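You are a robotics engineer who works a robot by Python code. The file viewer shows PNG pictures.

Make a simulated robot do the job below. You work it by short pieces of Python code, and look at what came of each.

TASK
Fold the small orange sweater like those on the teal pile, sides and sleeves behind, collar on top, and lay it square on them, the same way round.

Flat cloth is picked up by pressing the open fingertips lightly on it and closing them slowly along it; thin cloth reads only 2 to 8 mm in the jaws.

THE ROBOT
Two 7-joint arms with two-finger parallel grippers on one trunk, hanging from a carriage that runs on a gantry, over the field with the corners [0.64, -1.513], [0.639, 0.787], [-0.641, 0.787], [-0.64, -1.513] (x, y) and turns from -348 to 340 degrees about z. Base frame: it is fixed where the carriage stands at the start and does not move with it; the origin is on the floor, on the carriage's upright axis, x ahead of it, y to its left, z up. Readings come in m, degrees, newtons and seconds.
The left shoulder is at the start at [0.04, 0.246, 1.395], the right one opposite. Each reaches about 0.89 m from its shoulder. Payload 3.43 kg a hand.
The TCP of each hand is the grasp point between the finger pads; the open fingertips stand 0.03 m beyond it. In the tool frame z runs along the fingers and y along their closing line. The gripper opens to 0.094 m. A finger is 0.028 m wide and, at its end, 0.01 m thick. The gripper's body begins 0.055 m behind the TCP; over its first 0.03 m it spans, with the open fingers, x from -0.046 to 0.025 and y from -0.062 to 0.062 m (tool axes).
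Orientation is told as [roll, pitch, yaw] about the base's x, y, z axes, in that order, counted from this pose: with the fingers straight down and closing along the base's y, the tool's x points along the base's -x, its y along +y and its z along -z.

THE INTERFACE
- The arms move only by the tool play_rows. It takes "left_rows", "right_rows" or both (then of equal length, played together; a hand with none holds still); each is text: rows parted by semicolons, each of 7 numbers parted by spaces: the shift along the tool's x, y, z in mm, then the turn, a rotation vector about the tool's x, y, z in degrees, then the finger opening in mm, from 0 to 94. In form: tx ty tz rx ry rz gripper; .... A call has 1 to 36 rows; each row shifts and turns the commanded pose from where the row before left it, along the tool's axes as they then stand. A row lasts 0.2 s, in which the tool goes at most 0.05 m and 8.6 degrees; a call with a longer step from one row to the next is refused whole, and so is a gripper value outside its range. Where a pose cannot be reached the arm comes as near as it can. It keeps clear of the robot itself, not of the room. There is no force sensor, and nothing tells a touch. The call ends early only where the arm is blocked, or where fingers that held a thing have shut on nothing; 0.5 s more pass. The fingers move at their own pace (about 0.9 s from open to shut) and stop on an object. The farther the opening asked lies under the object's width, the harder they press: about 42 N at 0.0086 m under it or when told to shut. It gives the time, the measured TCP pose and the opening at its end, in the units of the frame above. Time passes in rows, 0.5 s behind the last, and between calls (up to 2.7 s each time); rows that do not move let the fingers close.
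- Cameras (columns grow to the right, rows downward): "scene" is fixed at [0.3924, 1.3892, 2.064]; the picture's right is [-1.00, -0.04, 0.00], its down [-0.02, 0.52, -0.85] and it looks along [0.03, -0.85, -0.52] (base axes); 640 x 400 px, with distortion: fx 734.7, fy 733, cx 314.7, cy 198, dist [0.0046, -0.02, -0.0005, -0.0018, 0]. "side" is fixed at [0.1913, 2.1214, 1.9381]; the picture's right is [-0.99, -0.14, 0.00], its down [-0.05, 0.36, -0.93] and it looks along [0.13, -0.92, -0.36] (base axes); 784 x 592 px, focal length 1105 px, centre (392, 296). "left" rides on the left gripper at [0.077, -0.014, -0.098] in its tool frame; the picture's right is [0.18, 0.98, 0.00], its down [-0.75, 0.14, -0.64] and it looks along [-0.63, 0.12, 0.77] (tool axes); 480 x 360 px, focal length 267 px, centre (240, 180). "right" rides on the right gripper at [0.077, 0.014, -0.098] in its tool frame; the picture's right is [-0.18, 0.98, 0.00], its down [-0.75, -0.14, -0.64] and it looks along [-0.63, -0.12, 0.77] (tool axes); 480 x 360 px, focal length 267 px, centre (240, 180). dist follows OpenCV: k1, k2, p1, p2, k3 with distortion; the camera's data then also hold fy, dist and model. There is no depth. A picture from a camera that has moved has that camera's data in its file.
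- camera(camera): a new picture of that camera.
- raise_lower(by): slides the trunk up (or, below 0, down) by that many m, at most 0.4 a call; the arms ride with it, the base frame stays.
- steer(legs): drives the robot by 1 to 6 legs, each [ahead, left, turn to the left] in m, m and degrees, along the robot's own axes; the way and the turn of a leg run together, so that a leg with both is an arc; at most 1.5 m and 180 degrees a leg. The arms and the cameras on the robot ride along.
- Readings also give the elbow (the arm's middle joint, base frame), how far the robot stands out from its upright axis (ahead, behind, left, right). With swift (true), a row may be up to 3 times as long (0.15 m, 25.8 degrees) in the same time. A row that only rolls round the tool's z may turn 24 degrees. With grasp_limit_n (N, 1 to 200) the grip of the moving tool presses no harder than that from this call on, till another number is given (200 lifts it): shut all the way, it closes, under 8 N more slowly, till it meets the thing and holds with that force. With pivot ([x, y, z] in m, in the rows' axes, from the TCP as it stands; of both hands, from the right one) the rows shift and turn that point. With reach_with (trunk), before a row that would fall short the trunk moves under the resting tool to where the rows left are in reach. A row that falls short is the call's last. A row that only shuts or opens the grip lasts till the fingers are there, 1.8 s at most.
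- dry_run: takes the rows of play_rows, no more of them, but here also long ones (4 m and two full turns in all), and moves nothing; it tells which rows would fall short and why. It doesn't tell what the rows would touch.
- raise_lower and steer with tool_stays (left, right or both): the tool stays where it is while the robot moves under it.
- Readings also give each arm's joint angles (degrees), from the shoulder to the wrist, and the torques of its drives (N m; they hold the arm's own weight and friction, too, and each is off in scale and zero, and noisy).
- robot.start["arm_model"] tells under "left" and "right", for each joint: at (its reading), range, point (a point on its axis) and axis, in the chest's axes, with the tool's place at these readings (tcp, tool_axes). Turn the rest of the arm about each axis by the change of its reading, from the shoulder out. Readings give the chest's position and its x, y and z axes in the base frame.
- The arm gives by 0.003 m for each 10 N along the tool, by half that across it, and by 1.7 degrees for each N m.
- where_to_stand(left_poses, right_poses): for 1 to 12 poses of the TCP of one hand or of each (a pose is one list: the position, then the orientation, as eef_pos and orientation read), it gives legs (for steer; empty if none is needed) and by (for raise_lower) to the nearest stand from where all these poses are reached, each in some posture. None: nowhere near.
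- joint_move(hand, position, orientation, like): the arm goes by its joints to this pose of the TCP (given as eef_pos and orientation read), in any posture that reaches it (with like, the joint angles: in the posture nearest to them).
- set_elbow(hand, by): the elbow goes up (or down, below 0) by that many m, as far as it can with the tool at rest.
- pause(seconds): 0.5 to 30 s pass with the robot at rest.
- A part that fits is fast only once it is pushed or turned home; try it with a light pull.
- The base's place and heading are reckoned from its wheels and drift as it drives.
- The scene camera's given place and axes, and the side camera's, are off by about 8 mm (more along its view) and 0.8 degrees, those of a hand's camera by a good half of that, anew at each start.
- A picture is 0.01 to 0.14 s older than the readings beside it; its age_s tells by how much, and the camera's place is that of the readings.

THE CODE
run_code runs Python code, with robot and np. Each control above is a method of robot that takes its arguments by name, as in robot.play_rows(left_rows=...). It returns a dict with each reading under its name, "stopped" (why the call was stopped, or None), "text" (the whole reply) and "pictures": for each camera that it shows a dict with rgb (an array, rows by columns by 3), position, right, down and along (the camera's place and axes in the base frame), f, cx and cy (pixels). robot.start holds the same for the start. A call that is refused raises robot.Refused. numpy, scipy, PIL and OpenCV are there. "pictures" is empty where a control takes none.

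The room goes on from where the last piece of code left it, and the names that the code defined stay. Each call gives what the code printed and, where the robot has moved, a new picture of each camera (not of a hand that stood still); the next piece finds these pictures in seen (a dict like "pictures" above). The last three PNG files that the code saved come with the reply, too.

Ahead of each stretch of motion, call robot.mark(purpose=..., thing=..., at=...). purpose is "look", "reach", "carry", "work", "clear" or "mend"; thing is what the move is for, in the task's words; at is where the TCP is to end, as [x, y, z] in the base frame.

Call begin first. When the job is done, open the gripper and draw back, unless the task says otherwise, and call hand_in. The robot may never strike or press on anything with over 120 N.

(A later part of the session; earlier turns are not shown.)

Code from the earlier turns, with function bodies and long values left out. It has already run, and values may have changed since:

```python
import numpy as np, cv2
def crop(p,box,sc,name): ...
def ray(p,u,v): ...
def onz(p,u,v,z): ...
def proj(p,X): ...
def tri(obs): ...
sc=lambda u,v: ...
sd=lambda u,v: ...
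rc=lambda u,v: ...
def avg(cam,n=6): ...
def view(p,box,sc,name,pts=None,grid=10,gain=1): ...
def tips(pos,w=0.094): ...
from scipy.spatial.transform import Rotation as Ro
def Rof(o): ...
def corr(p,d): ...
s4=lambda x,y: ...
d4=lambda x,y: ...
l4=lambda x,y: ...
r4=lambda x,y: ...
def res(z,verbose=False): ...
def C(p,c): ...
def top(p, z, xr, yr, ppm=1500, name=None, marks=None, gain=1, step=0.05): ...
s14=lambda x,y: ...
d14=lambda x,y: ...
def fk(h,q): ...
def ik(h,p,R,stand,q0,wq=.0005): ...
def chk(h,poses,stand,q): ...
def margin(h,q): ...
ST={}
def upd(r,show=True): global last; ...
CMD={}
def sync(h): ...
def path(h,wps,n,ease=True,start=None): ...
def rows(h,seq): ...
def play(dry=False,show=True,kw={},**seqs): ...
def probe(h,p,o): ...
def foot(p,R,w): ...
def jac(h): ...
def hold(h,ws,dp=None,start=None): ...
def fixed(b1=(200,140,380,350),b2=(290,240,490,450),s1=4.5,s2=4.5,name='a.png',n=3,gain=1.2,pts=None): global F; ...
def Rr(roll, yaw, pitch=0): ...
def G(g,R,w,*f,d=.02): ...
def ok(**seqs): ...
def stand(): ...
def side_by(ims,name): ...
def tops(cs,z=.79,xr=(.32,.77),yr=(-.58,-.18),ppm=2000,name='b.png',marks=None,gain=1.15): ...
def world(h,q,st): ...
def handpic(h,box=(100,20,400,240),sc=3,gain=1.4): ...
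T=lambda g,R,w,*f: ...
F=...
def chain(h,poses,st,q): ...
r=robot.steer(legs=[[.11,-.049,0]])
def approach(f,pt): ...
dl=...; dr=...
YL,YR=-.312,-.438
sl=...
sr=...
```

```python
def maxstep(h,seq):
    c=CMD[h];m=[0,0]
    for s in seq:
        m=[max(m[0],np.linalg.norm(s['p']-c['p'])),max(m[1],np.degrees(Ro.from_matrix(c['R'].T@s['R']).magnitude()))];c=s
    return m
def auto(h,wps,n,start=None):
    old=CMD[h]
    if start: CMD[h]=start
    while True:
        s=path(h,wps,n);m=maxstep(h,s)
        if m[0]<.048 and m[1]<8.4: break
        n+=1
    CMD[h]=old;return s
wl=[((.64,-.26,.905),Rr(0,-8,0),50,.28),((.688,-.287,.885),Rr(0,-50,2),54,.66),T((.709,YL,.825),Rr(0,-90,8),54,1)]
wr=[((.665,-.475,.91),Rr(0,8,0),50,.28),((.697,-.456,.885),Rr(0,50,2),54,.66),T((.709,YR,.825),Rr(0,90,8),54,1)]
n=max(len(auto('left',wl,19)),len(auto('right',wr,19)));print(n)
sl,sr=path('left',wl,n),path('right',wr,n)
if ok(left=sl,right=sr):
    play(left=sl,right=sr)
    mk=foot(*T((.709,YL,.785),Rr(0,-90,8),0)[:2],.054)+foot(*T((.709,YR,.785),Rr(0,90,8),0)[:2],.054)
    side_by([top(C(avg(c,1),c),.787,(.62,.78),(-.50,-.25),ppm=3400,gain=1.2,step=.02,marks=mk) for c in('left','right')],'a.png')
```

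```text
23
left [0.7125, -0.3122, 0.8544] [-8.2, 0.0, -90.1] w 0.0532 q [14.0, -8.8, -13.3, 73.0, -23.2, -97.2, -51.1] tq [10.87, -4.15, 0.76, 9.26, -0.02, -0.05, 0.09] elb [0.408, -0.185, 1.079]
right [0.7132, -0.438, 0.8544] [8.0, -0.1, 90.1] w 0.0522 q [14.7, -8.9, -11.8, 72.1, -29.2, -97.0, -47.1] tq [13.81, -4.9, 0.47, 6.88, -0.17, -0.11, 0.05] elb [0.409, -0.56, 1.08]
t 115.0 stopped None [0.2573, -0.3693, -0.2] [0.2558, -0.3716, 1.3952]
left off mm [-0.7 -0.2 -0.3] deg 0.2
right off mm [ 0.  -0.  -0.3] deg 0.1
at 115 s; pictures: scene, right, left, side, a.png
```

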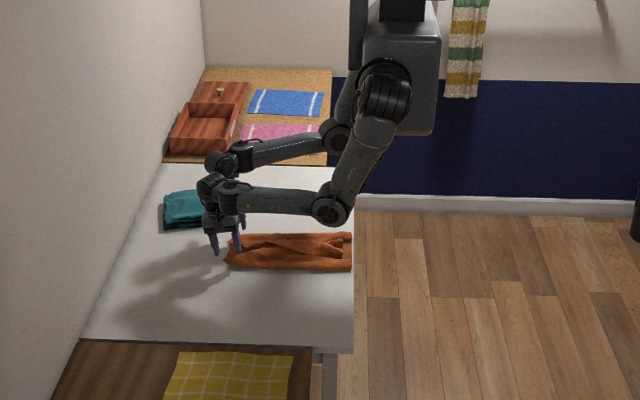

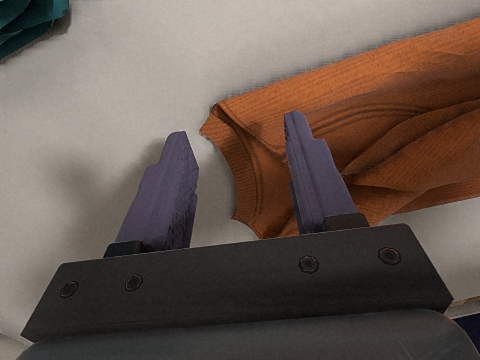

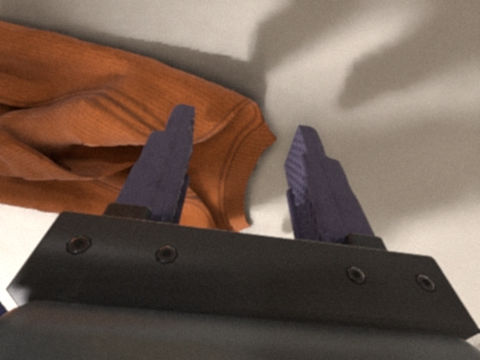

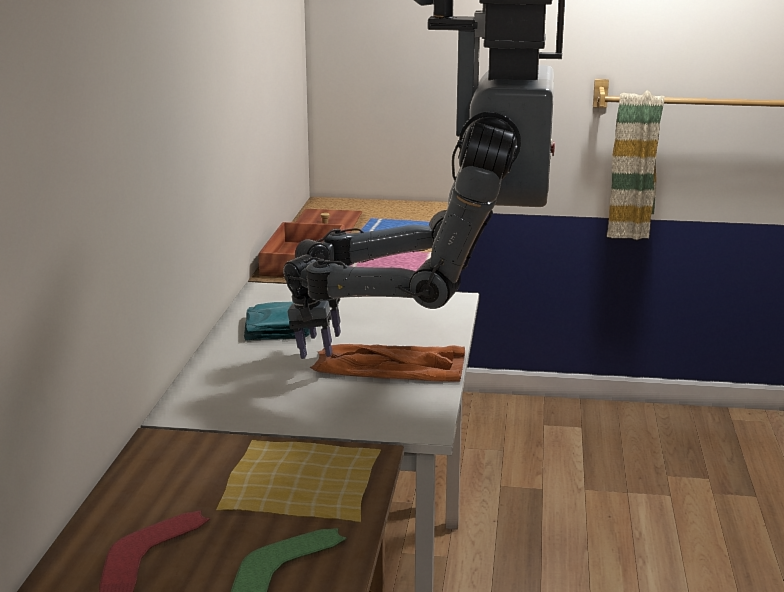

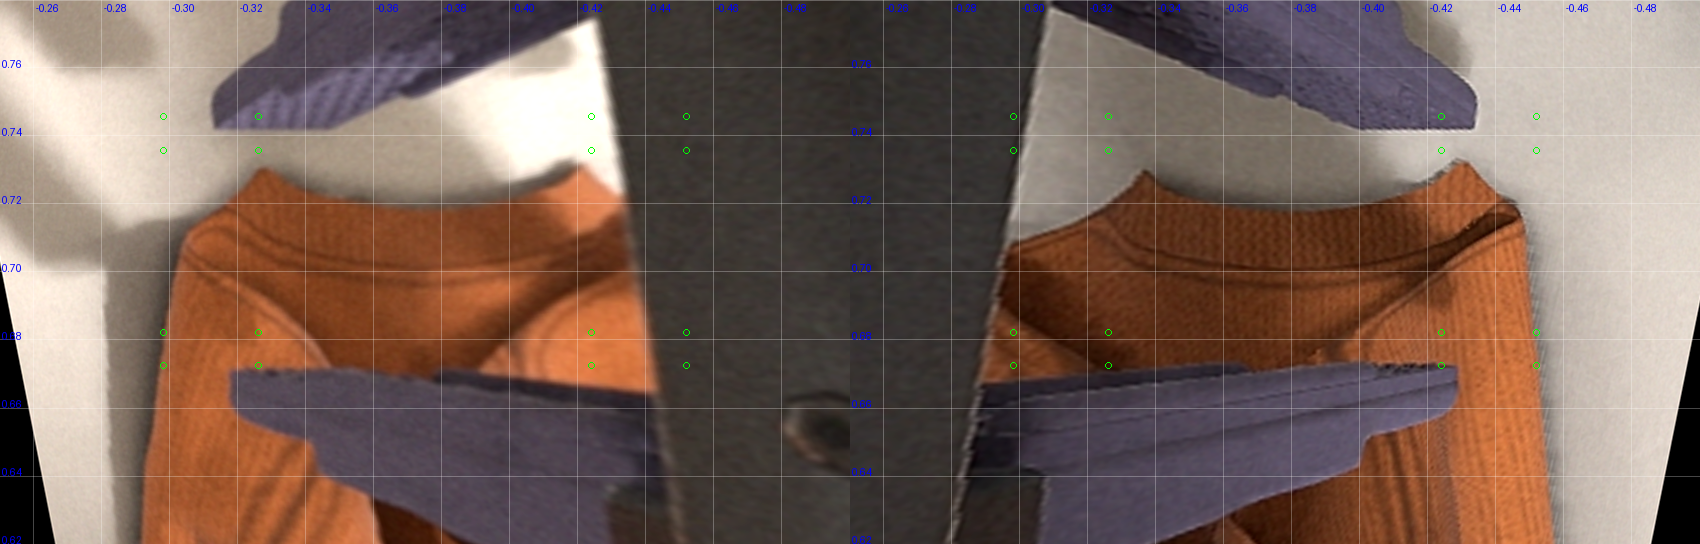

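```python
YL,YR=-.314,-.438
def pinch(h,y,yaw):
    R=Rr(0,yaw,8)
    s=path(h,[T((.713,y,.784),R,54)],5)
    for w,zz in[(54,.784),(46,.783),(38,.782),(30,.7815),(22,.782),(14,.7825),(0,.783),(0,.783)]:
        p,_,_=T((.686+max(w,5)/2000,y,zz),R,w);s.append(dict(p=p,R=R,w=w))
    return s
sl,sr=pinch('left',YL,-90),pinch('right',YR,90)
if ok(left=sl,right=sr):
    play(left=sl,right=sr)
    side_by([handpic('left',gain=1.2),handpic('right',gain=1.6)],'a.png')
```

```text
left [0.693, -0.3138, 0.8135] [-8.0, 0.1, -90.1] w 0.0028 q [12.3, -6.6, -16.7, 69.4, -22.5, -90.8, -49.3] tq [8.96, -3.15, 1.65, 7.05, -0.13, -0.03, 0.16] elb [0.398, -0.174, 1.074]
right [0.6936, -0.4371, 0.8148] [7.9, -0.3, 90.2] w 0.0035 q [12.8, -6.5, -15.2, 69.0, -28.5, -90.7, -45.6] tq [11.33, -2.84, 1.14, 4.94, 0.04, -0.05, 0.0] elb [0.398, -0.572, 1.075]
t 118.2 stopped None [0.2572, -0.3693, -0.2] [0.2561, -0.3715, 1.3953]
left off mm [0.3 0.2 0.8] deg 0.1
right off mm [0.9 0.9 2.1] deg 0.4
at 118 s; pictures: scene, right, left, side, a.png
```

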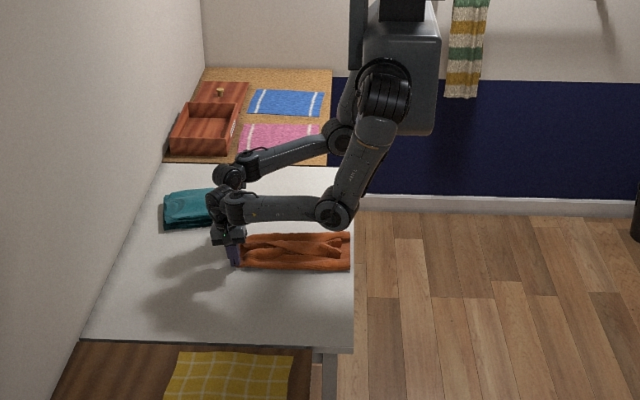

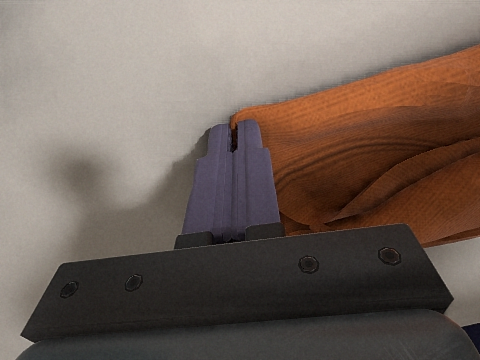

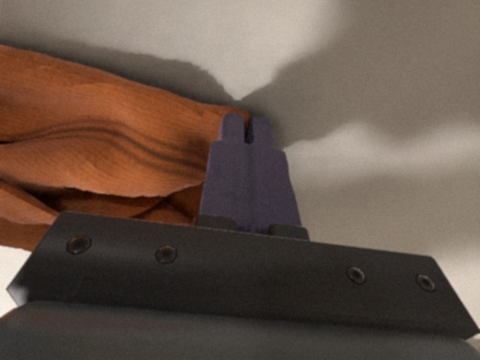

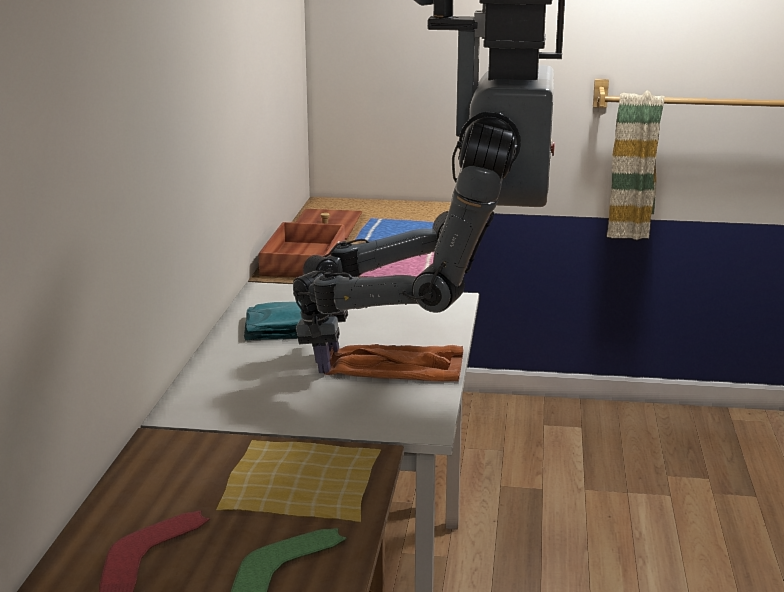

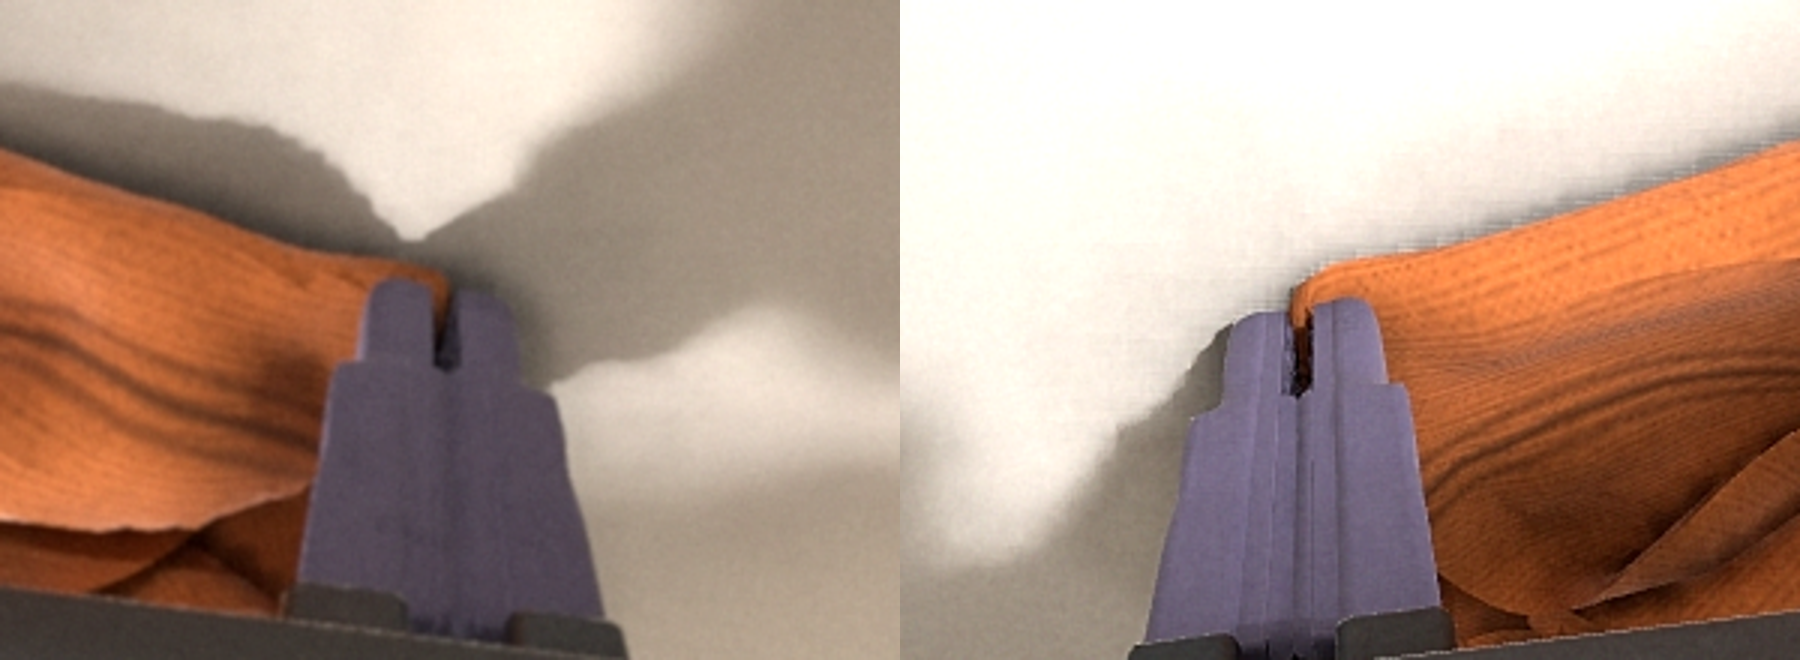

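```python
robot.mark(purpose='work',thing="fold the sweater's collar half over onto the hem half",at=[.375,-.384,.83])
def both(wp,n):
    w={h:[T((x,y+dy,z),Rr(0,yaw,pt),o) for x,dy,z,pt,o in wp] for h,y,yaw in(('left',YL,-90),('right',YR,90))}
    n=max(len(auto(h,w[h],n)) for h in w)
    return {h:path(h,w[h],n) for h in w}
sq=both([(.678,0,.835,-3,0),(.643,-.002,.892,-22,0)],10)
if ok(**sq):
    play(**sq)
    fixed((190,150,370,300),(280,260,480,410),4.5,4.5,n=1,name='b.png')
    if min(ST[h]['w'] for h in ST)>.0015:
        r=robot.steer(legs=[[-.185,-.004,0]]);upd(r);sync('left');sync('right')
        fixed((210,150,390,300),(300,260,500,410),4.5,4.5,n=1)
```

```text
left [0.6315, -0.3154, 0.9193] [22.2, 0.2, -89.9] w 0.0028 q [6.1, 21.9, -49.3, 112.2, -14.1, -85.5, -22.8] tq [6.2, -0.68, 4.38, 8.44, 0.19, 0.09, 0.03] elb [0.353, -0.022, 1.076]
right [0.6322, -0.4394, 0.9195] [-21.9, -0.1, 90.0] w 0.0035 q [4.3, 21.4, -45.2, 112.6, -21.0, -84.6, -20.4] tq [8.0, -0.13, 4.36, 6.55, 0.38, 0.08, -0.06] elb [0.34, -0.721, 1.074]
t 120.8 stopped None [0.2573, -0.3693, -0.2] [0.256, -0.3714, 1.3952]
left off mm [-0.3  0.6 -0.5] deg 0.3
right off mm [ 0.4  0.6 -0.3] deg 0.1
left [0.4493, -0.3187, 0.9193] [22.0, 0.2, -90.1] w 0.0028 q [5.9, 21.7, -48.9, 112.1, -14.3, -85.5, -23.1] tq [6.74, -1.16, 4.61, 8.41, 0.32, 0.2, 0.13] elb [0.171, -0.025, 1.075]
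right [0.4489, -0.4428, 0.9194] [-21.9, -0.1, 89.8] w 0.0035 q [4.3, 21.4, -45.2, 112.6, -21.0, -84.7, -20.4] tq [8.93, 0.53, 3.85, 7.14, 0.56, 0.26, 0.04] elb [0.156, -0.723, 1.074]
t 122.7 stopped None [0.0731, -0.3718, -0.7] [0.0735, -0.3734, 1.3952]
at 123 s; pictures: scene, right, left, side, b.png, a.png
```

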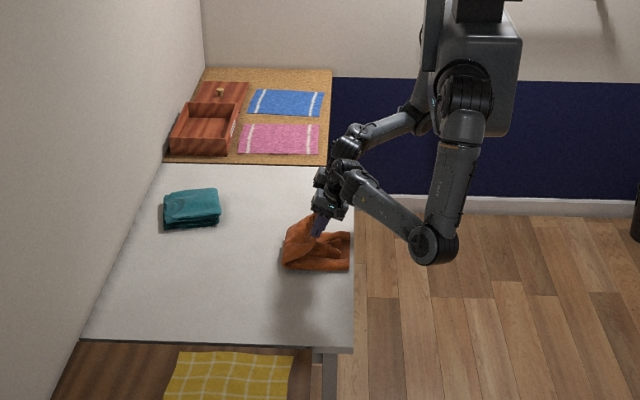

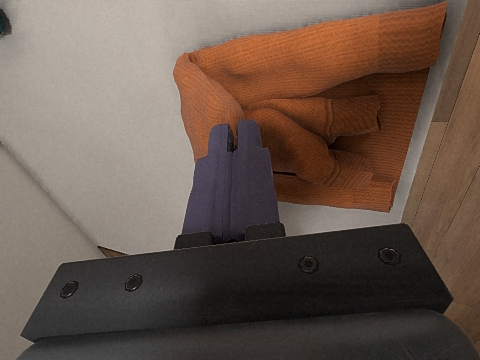

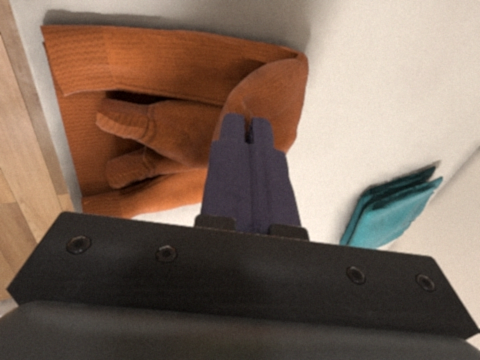

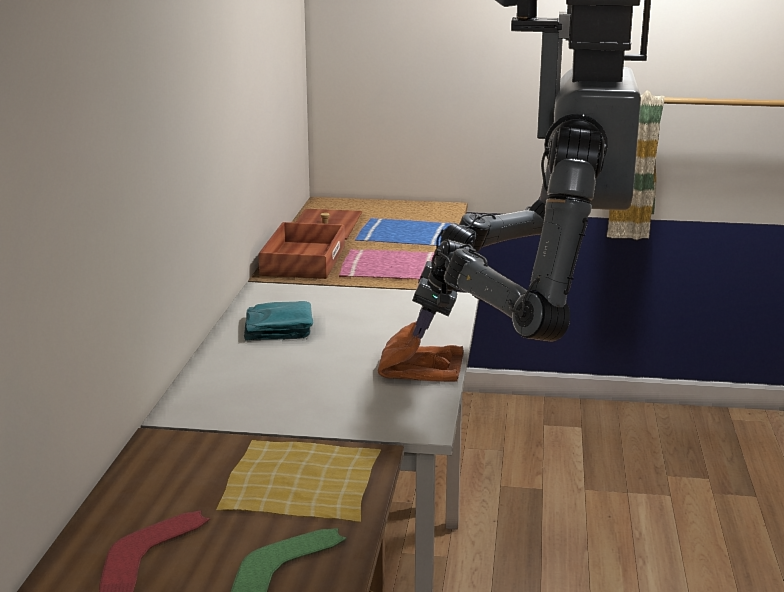

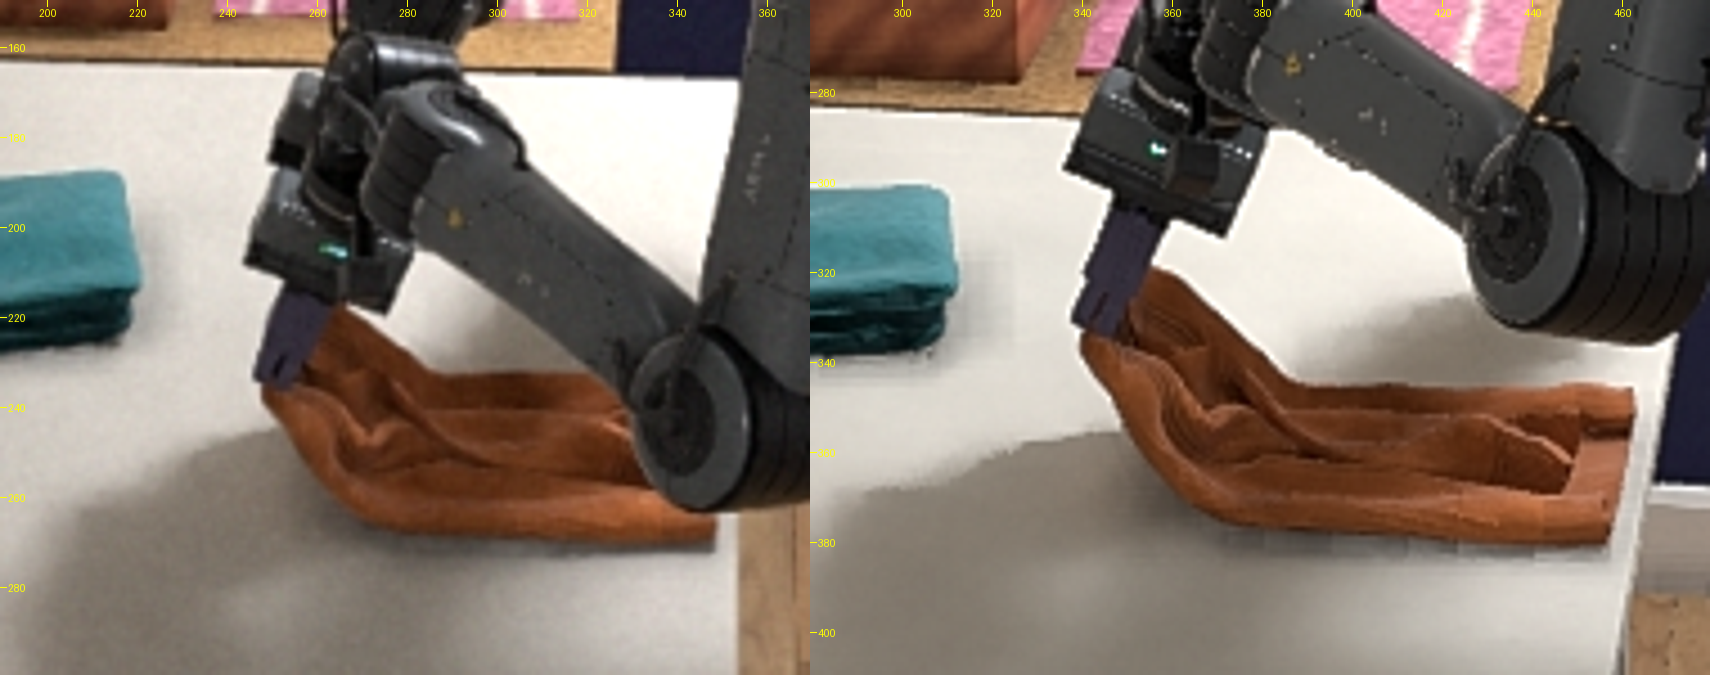

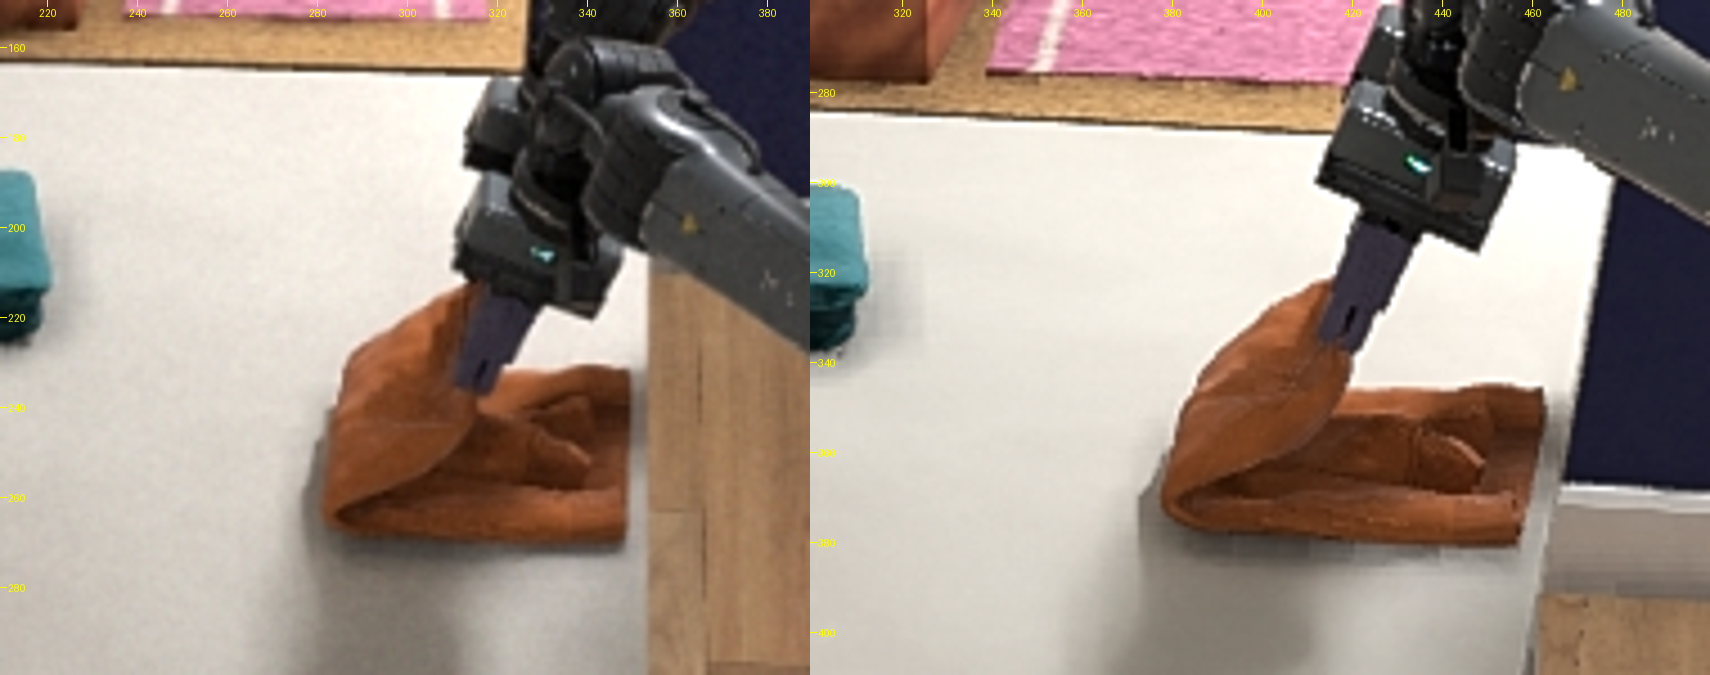

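```python
side_by([top(C(seen[c],c),.788,(.32,.60),(-.52,-.25),ppm=3000,gain=1.2,step=.02) for c in('left','right')],'b.png')
sq=both([(.425,-.008,.858,-38,0),(.402,-.010,.818,-52,0)],9)
if ok(**sq):
    play(**sq)
    fixed((250,170,410,300),(340,270,520,410),5,5,n=1)
    side_by([top(C(avg(c,1),c),.795,(.30,.60),(-.52,-.25),ppm=3000,gain=1.2,step=.02) for c in('left','right')],'c.png')
```

```text
left [0.3786, -0.3239, 0.837] [51.9, -0.1, -90.1] w 0.0024 q [59.6, 4.9, -147.7, 100.4, 11.5, -91.4, 46.3] tq [9.34, -1.02, 5.65, 4.93, 0.44, -0.4, 0.03] elb [0.395, -0.118, 1.201]
right [0.3784, -0.4478, 0.8371] [-51.8, 0.2, 90.0] w 0.0032 q [61.6, 6.1, -147.7, 102.4, -2.7, -90.7, 59.4] tq [11.96, -0.11, 5.35, 2.73, 0.52, -0.61, -0.07] elb [0.396, -0.642, 1.211]
t 126.0 stopped None [0.0727, -0.3718, -0.7] [0.0732, -0.3734, 1.3953]
left off mm [0.2 0.1 0.5] deg 0.2
right off mm [0.  0.2 0.6] deg 0.3
at 127 s; pictures: scene, right, left, side, b.png, a.png, c.png
```

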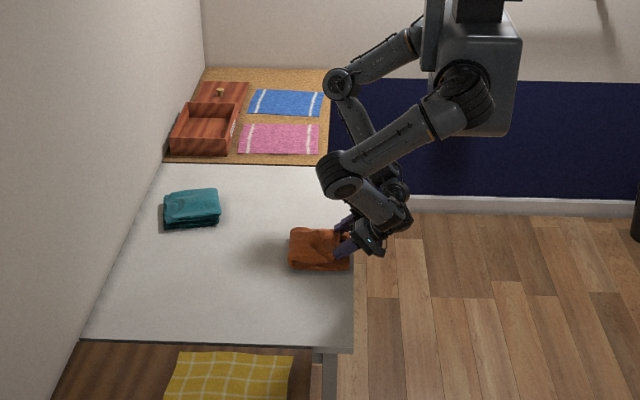

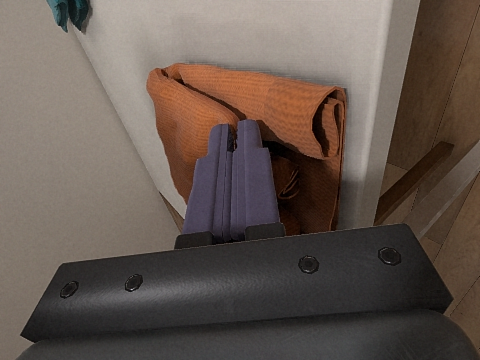

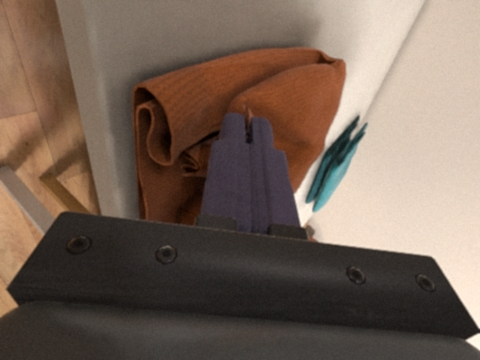

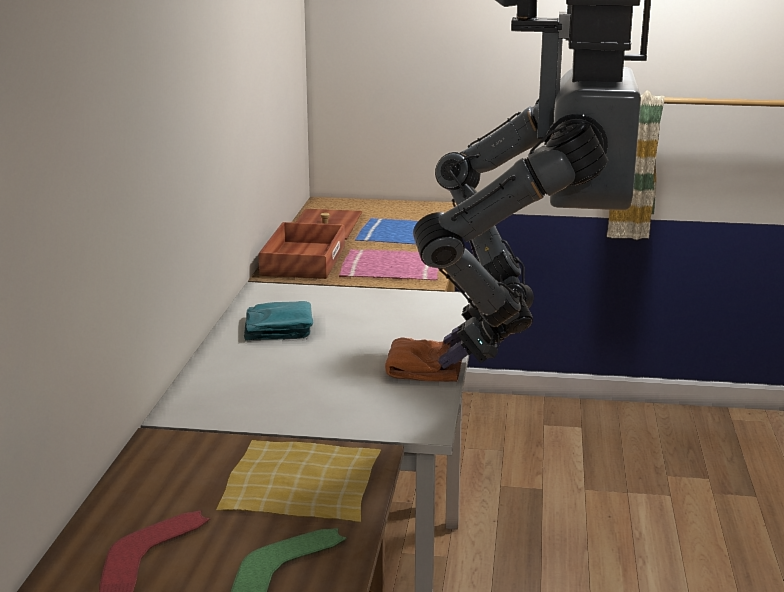

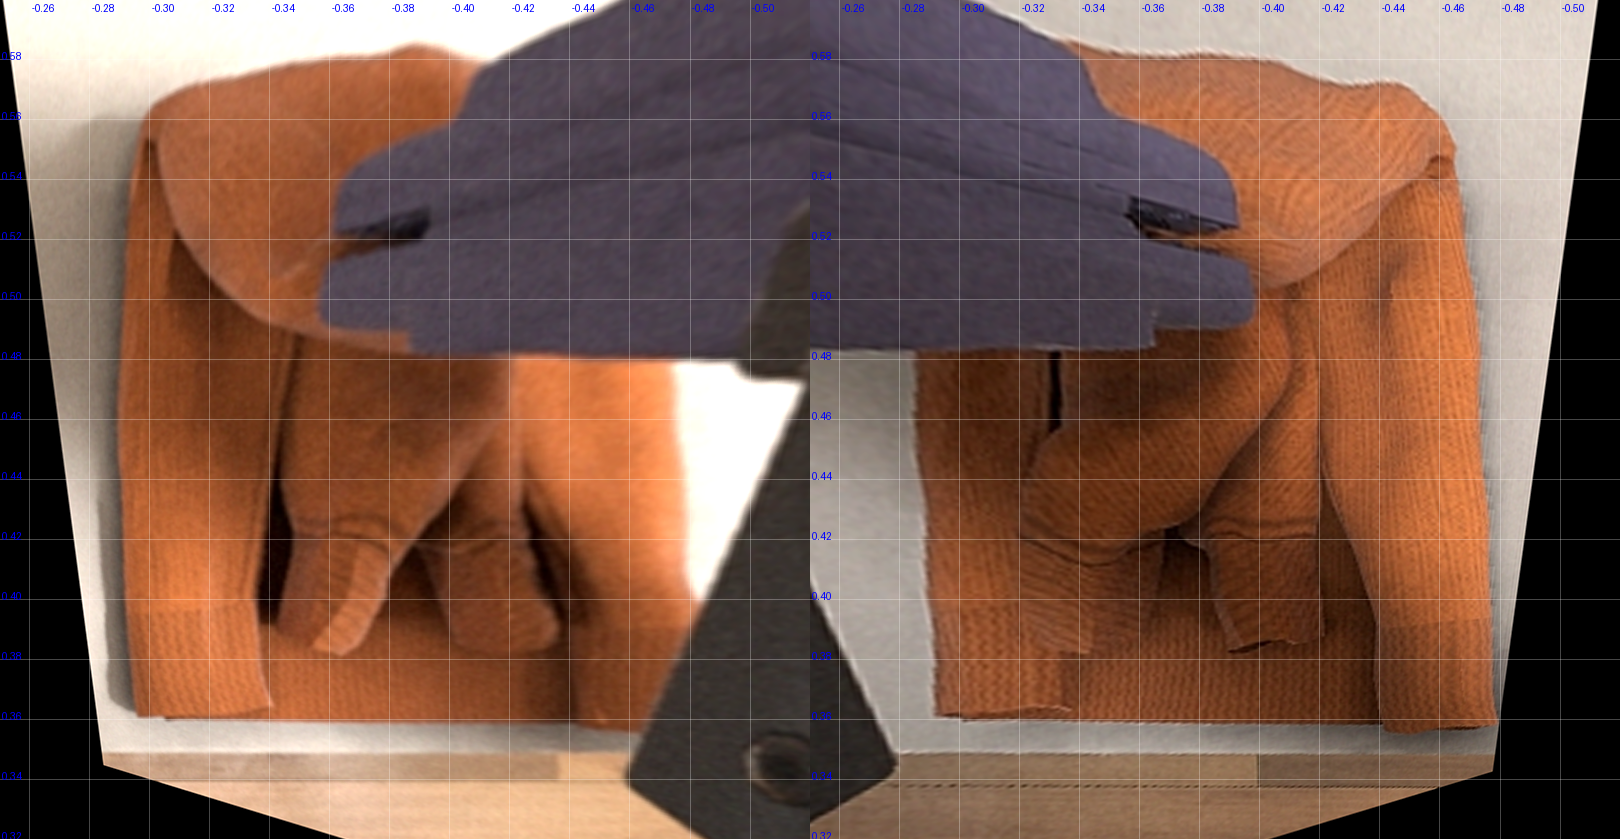

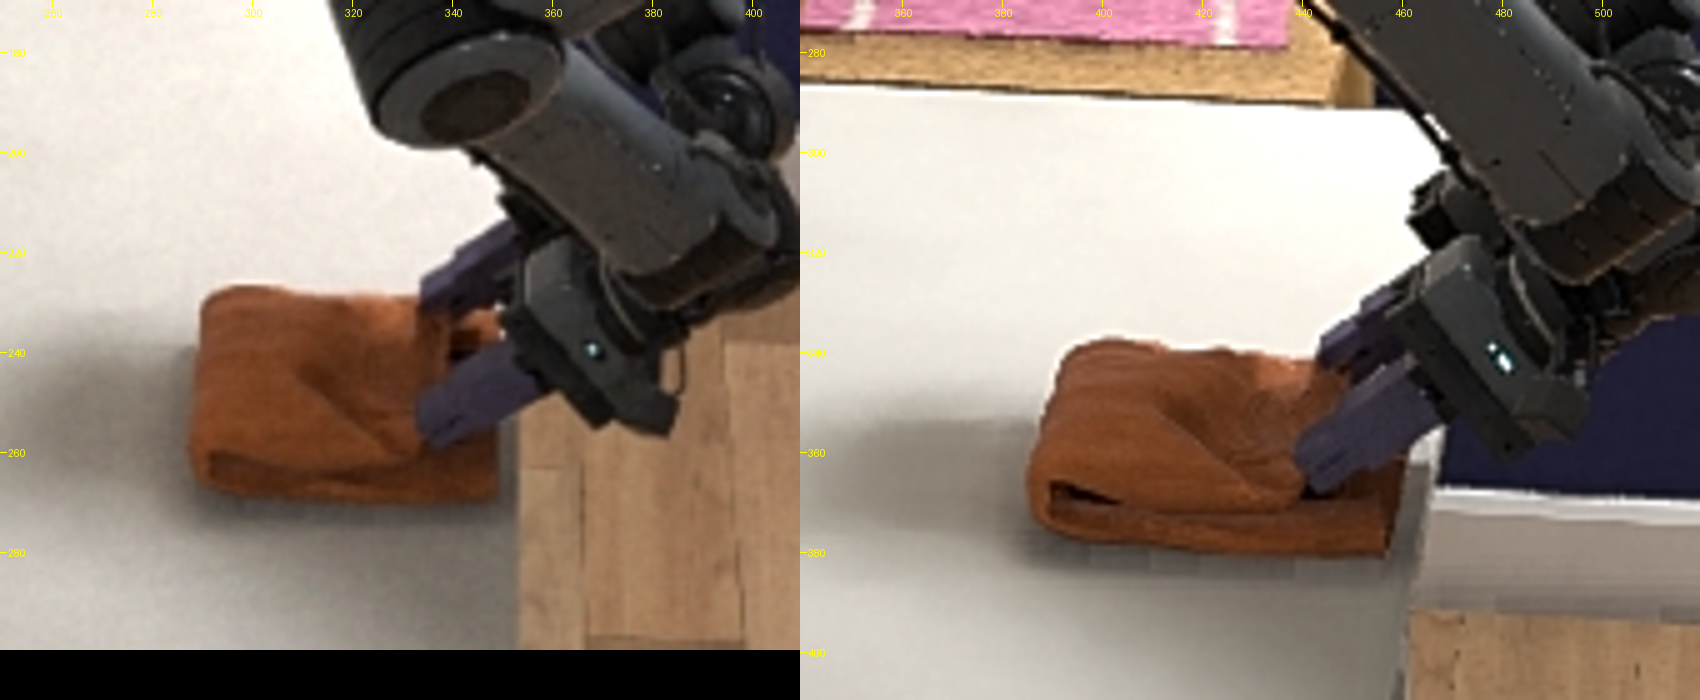

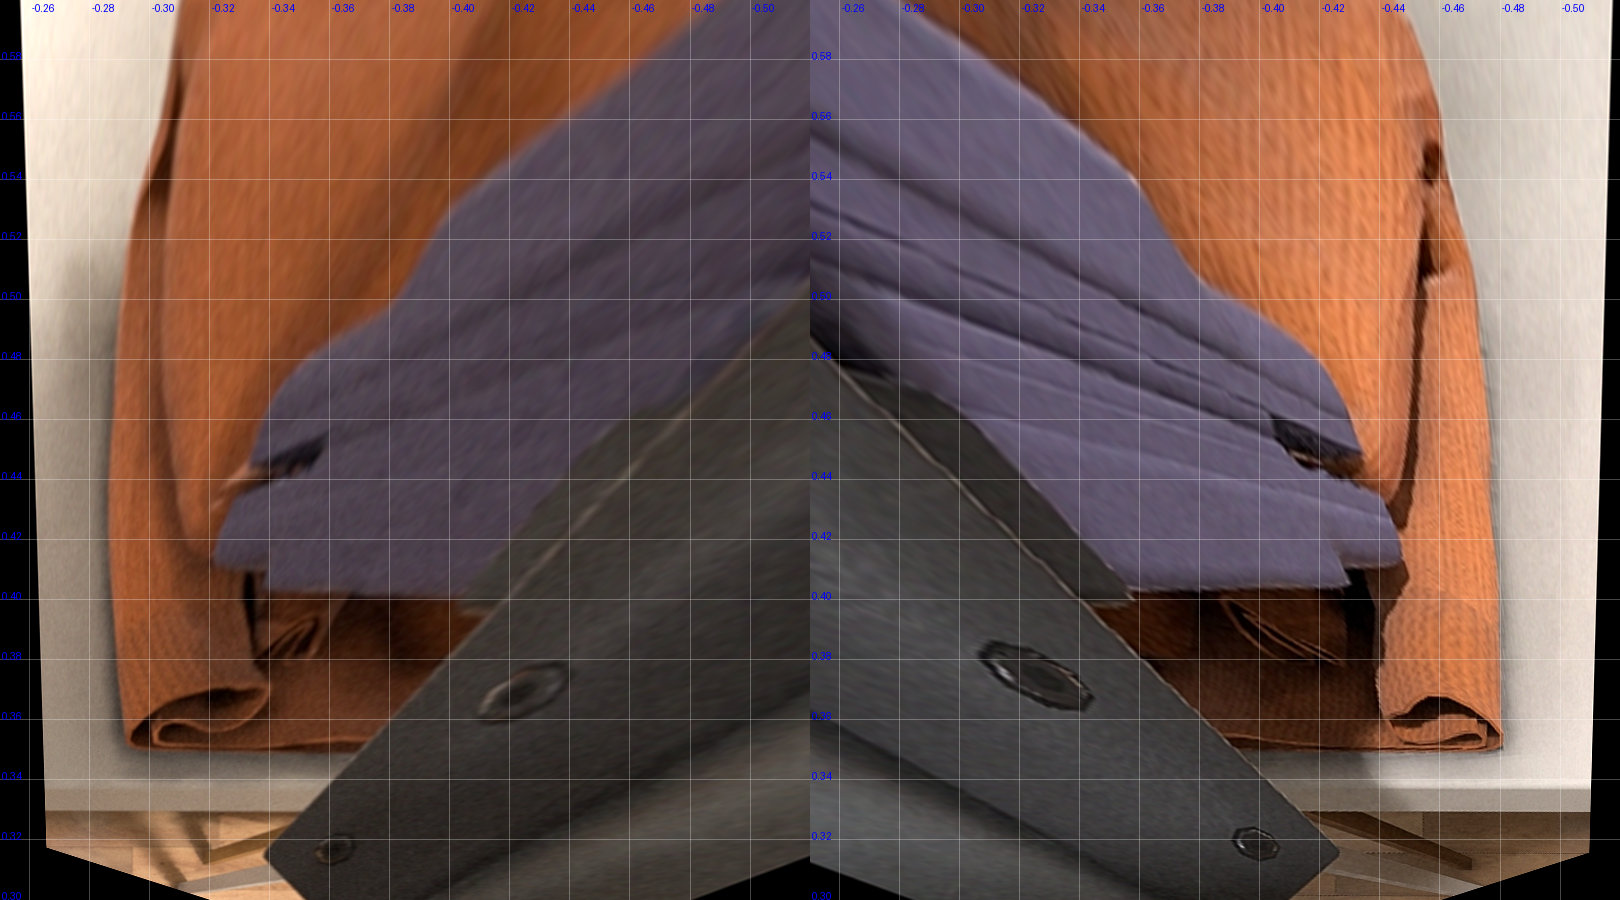

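```python
robot.mark(purpose='clear',thing="the sweater's shoulders",at=[.30,-.385,.86])
sq={}
for h in('left','right'):
    R=CMD[h]['R'];up=R[:,1]*np.sign(R[2,1]);y=CMD[h]['p'][1];yaw=-90 if h=='left' else 90
    s=hold(h,[12,18,18],dp=up*.005)
    s+=path(h,[T((.365,y,.820),Rr(0,yaw,-52),18),T((.335,y,.832),Rr(0,yaw,-50),18)],7,start=s[-1])
    sq[h]=s
if ok(**sq):
    play(**sq)
    fixed((250,190,410,300),(340,300,520,410),5,5,n=2)
    side_by([handpic('left',(0,0,480,250),1.9,1.2),handpic('right',(0,0,480,250),1.9,1.5)],'b.png')
```

```text
left [0.3116, -0.3239, 0.8513] [50.0, 0.1, -89.7] w 0.0182 q [54.6, 5.9, -142.8, 106.8, -7.5, -100.0, 60.3] tq [8.46, -1.51, 6.11, 6.39, 0.24, -0.56, 0.01] elb [0.378, -0.114, 1.178]
right [0.3116, -0.4485, 0.8514] [-50.0, 0.1, 90.0] w 0.0182 q [55.2, 8.3, -141.7, 108.4, -22.0, -99.6, 72.3] tq [9.85, -0.73, 5.44, 4.02, 0.25, -0.78, -0.05] elb [0.374, -0.652, 1.182]
t 130.2 stopped None [0.0727, -0.3717, -0.7] [0.0732, -0.3735, 1.3947]
left off mm [-0.4  0.1  0. ] deg 0.3
right off mm [-0.4 -0.5  0.1] deg 0.1
at 130 s; pictures: scene, right, left, side, a.png, b.png
```

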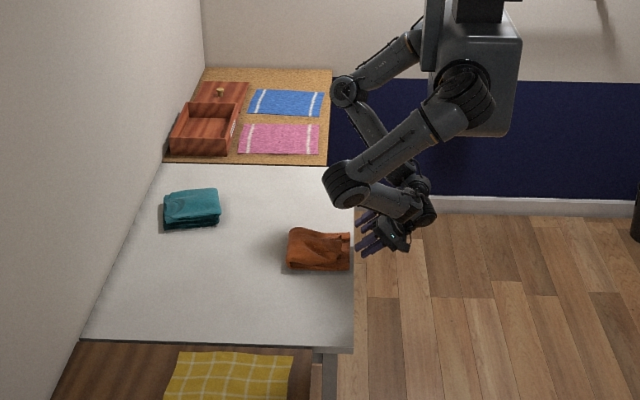

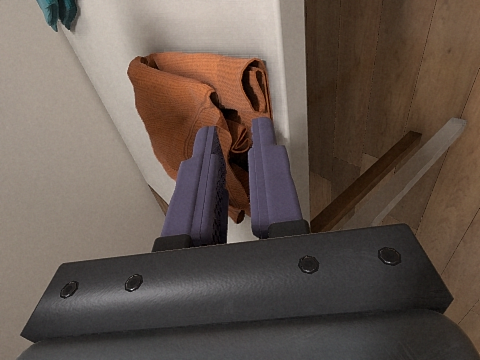

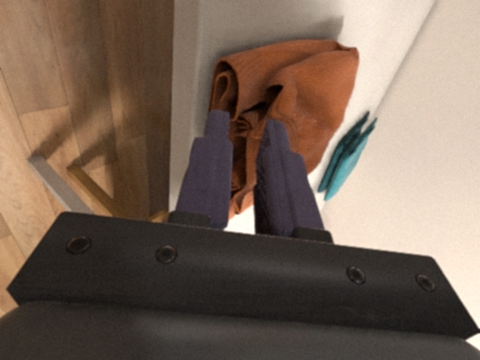

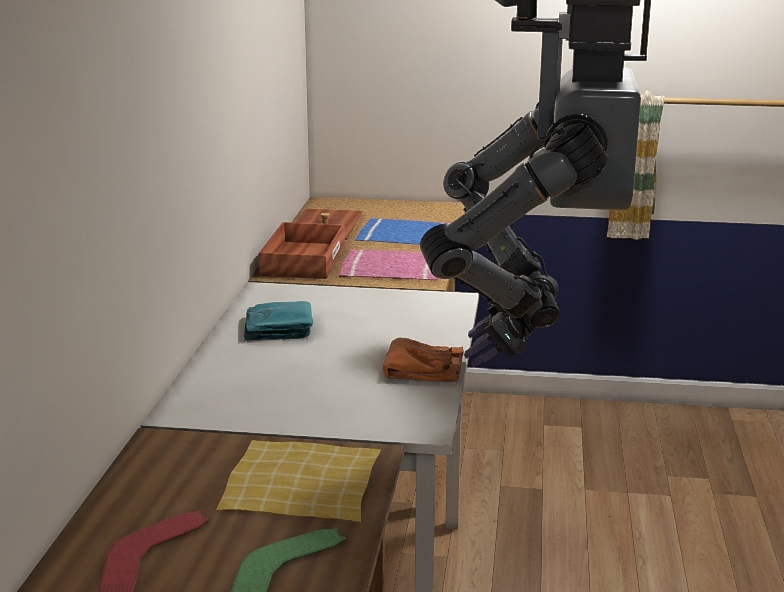

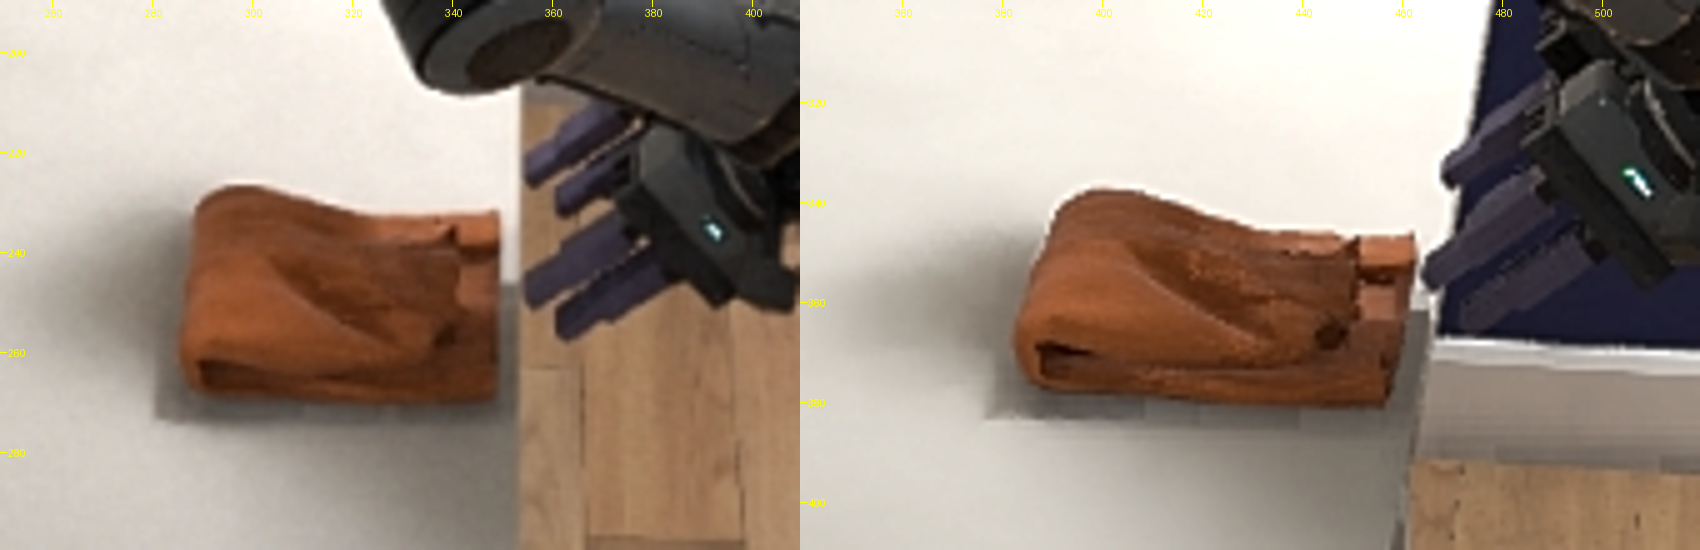

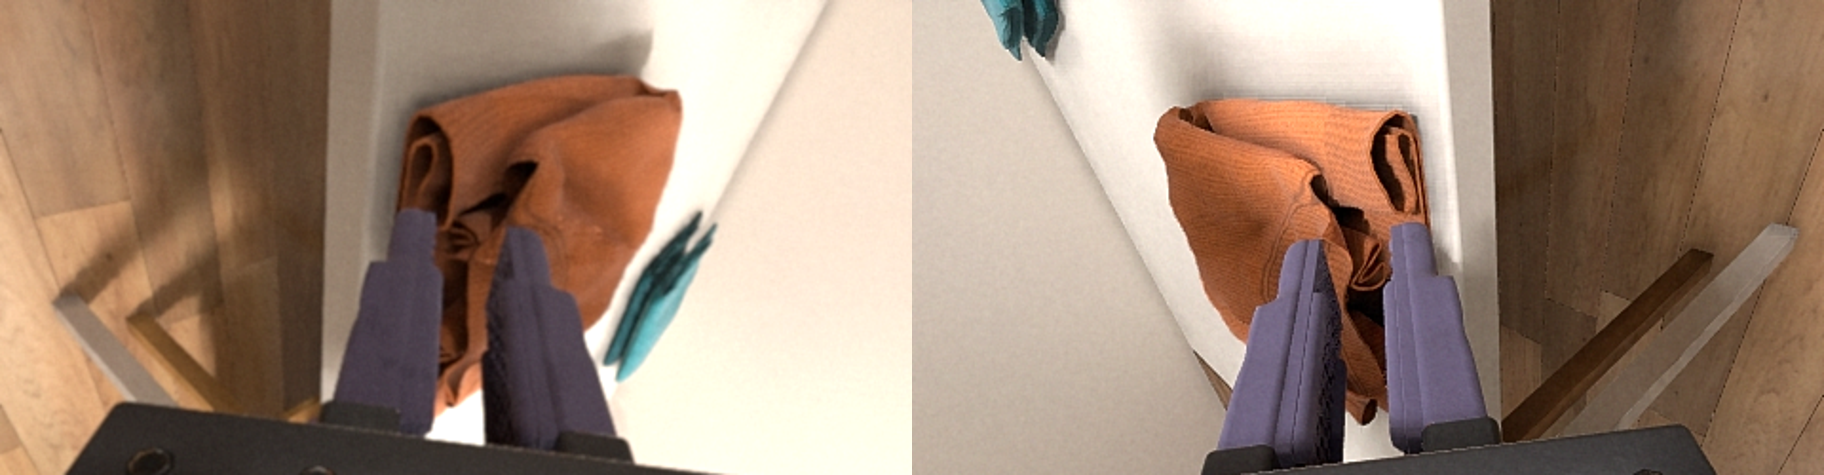

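```python
H={c:C(avg(c,2),c) for c in('left','right')}
view(F['scene'],(278,218,358,280),14,'a.png',None,grid=5,gain=1.5)
view(F['side'],(375,328,470,390),14,'b.png',None,grid=5,gain=1.5)
side_by([view(H['left'],(190,25,370,235),4.5,None,None,grid=20,gain=1.3),view(H['right'],(115,40,295,250),4.5,None,None,grid=20,gain=1.6)],'c.png')
```

```text
at 130 s; pictures: a.png, b.png, c.png
```

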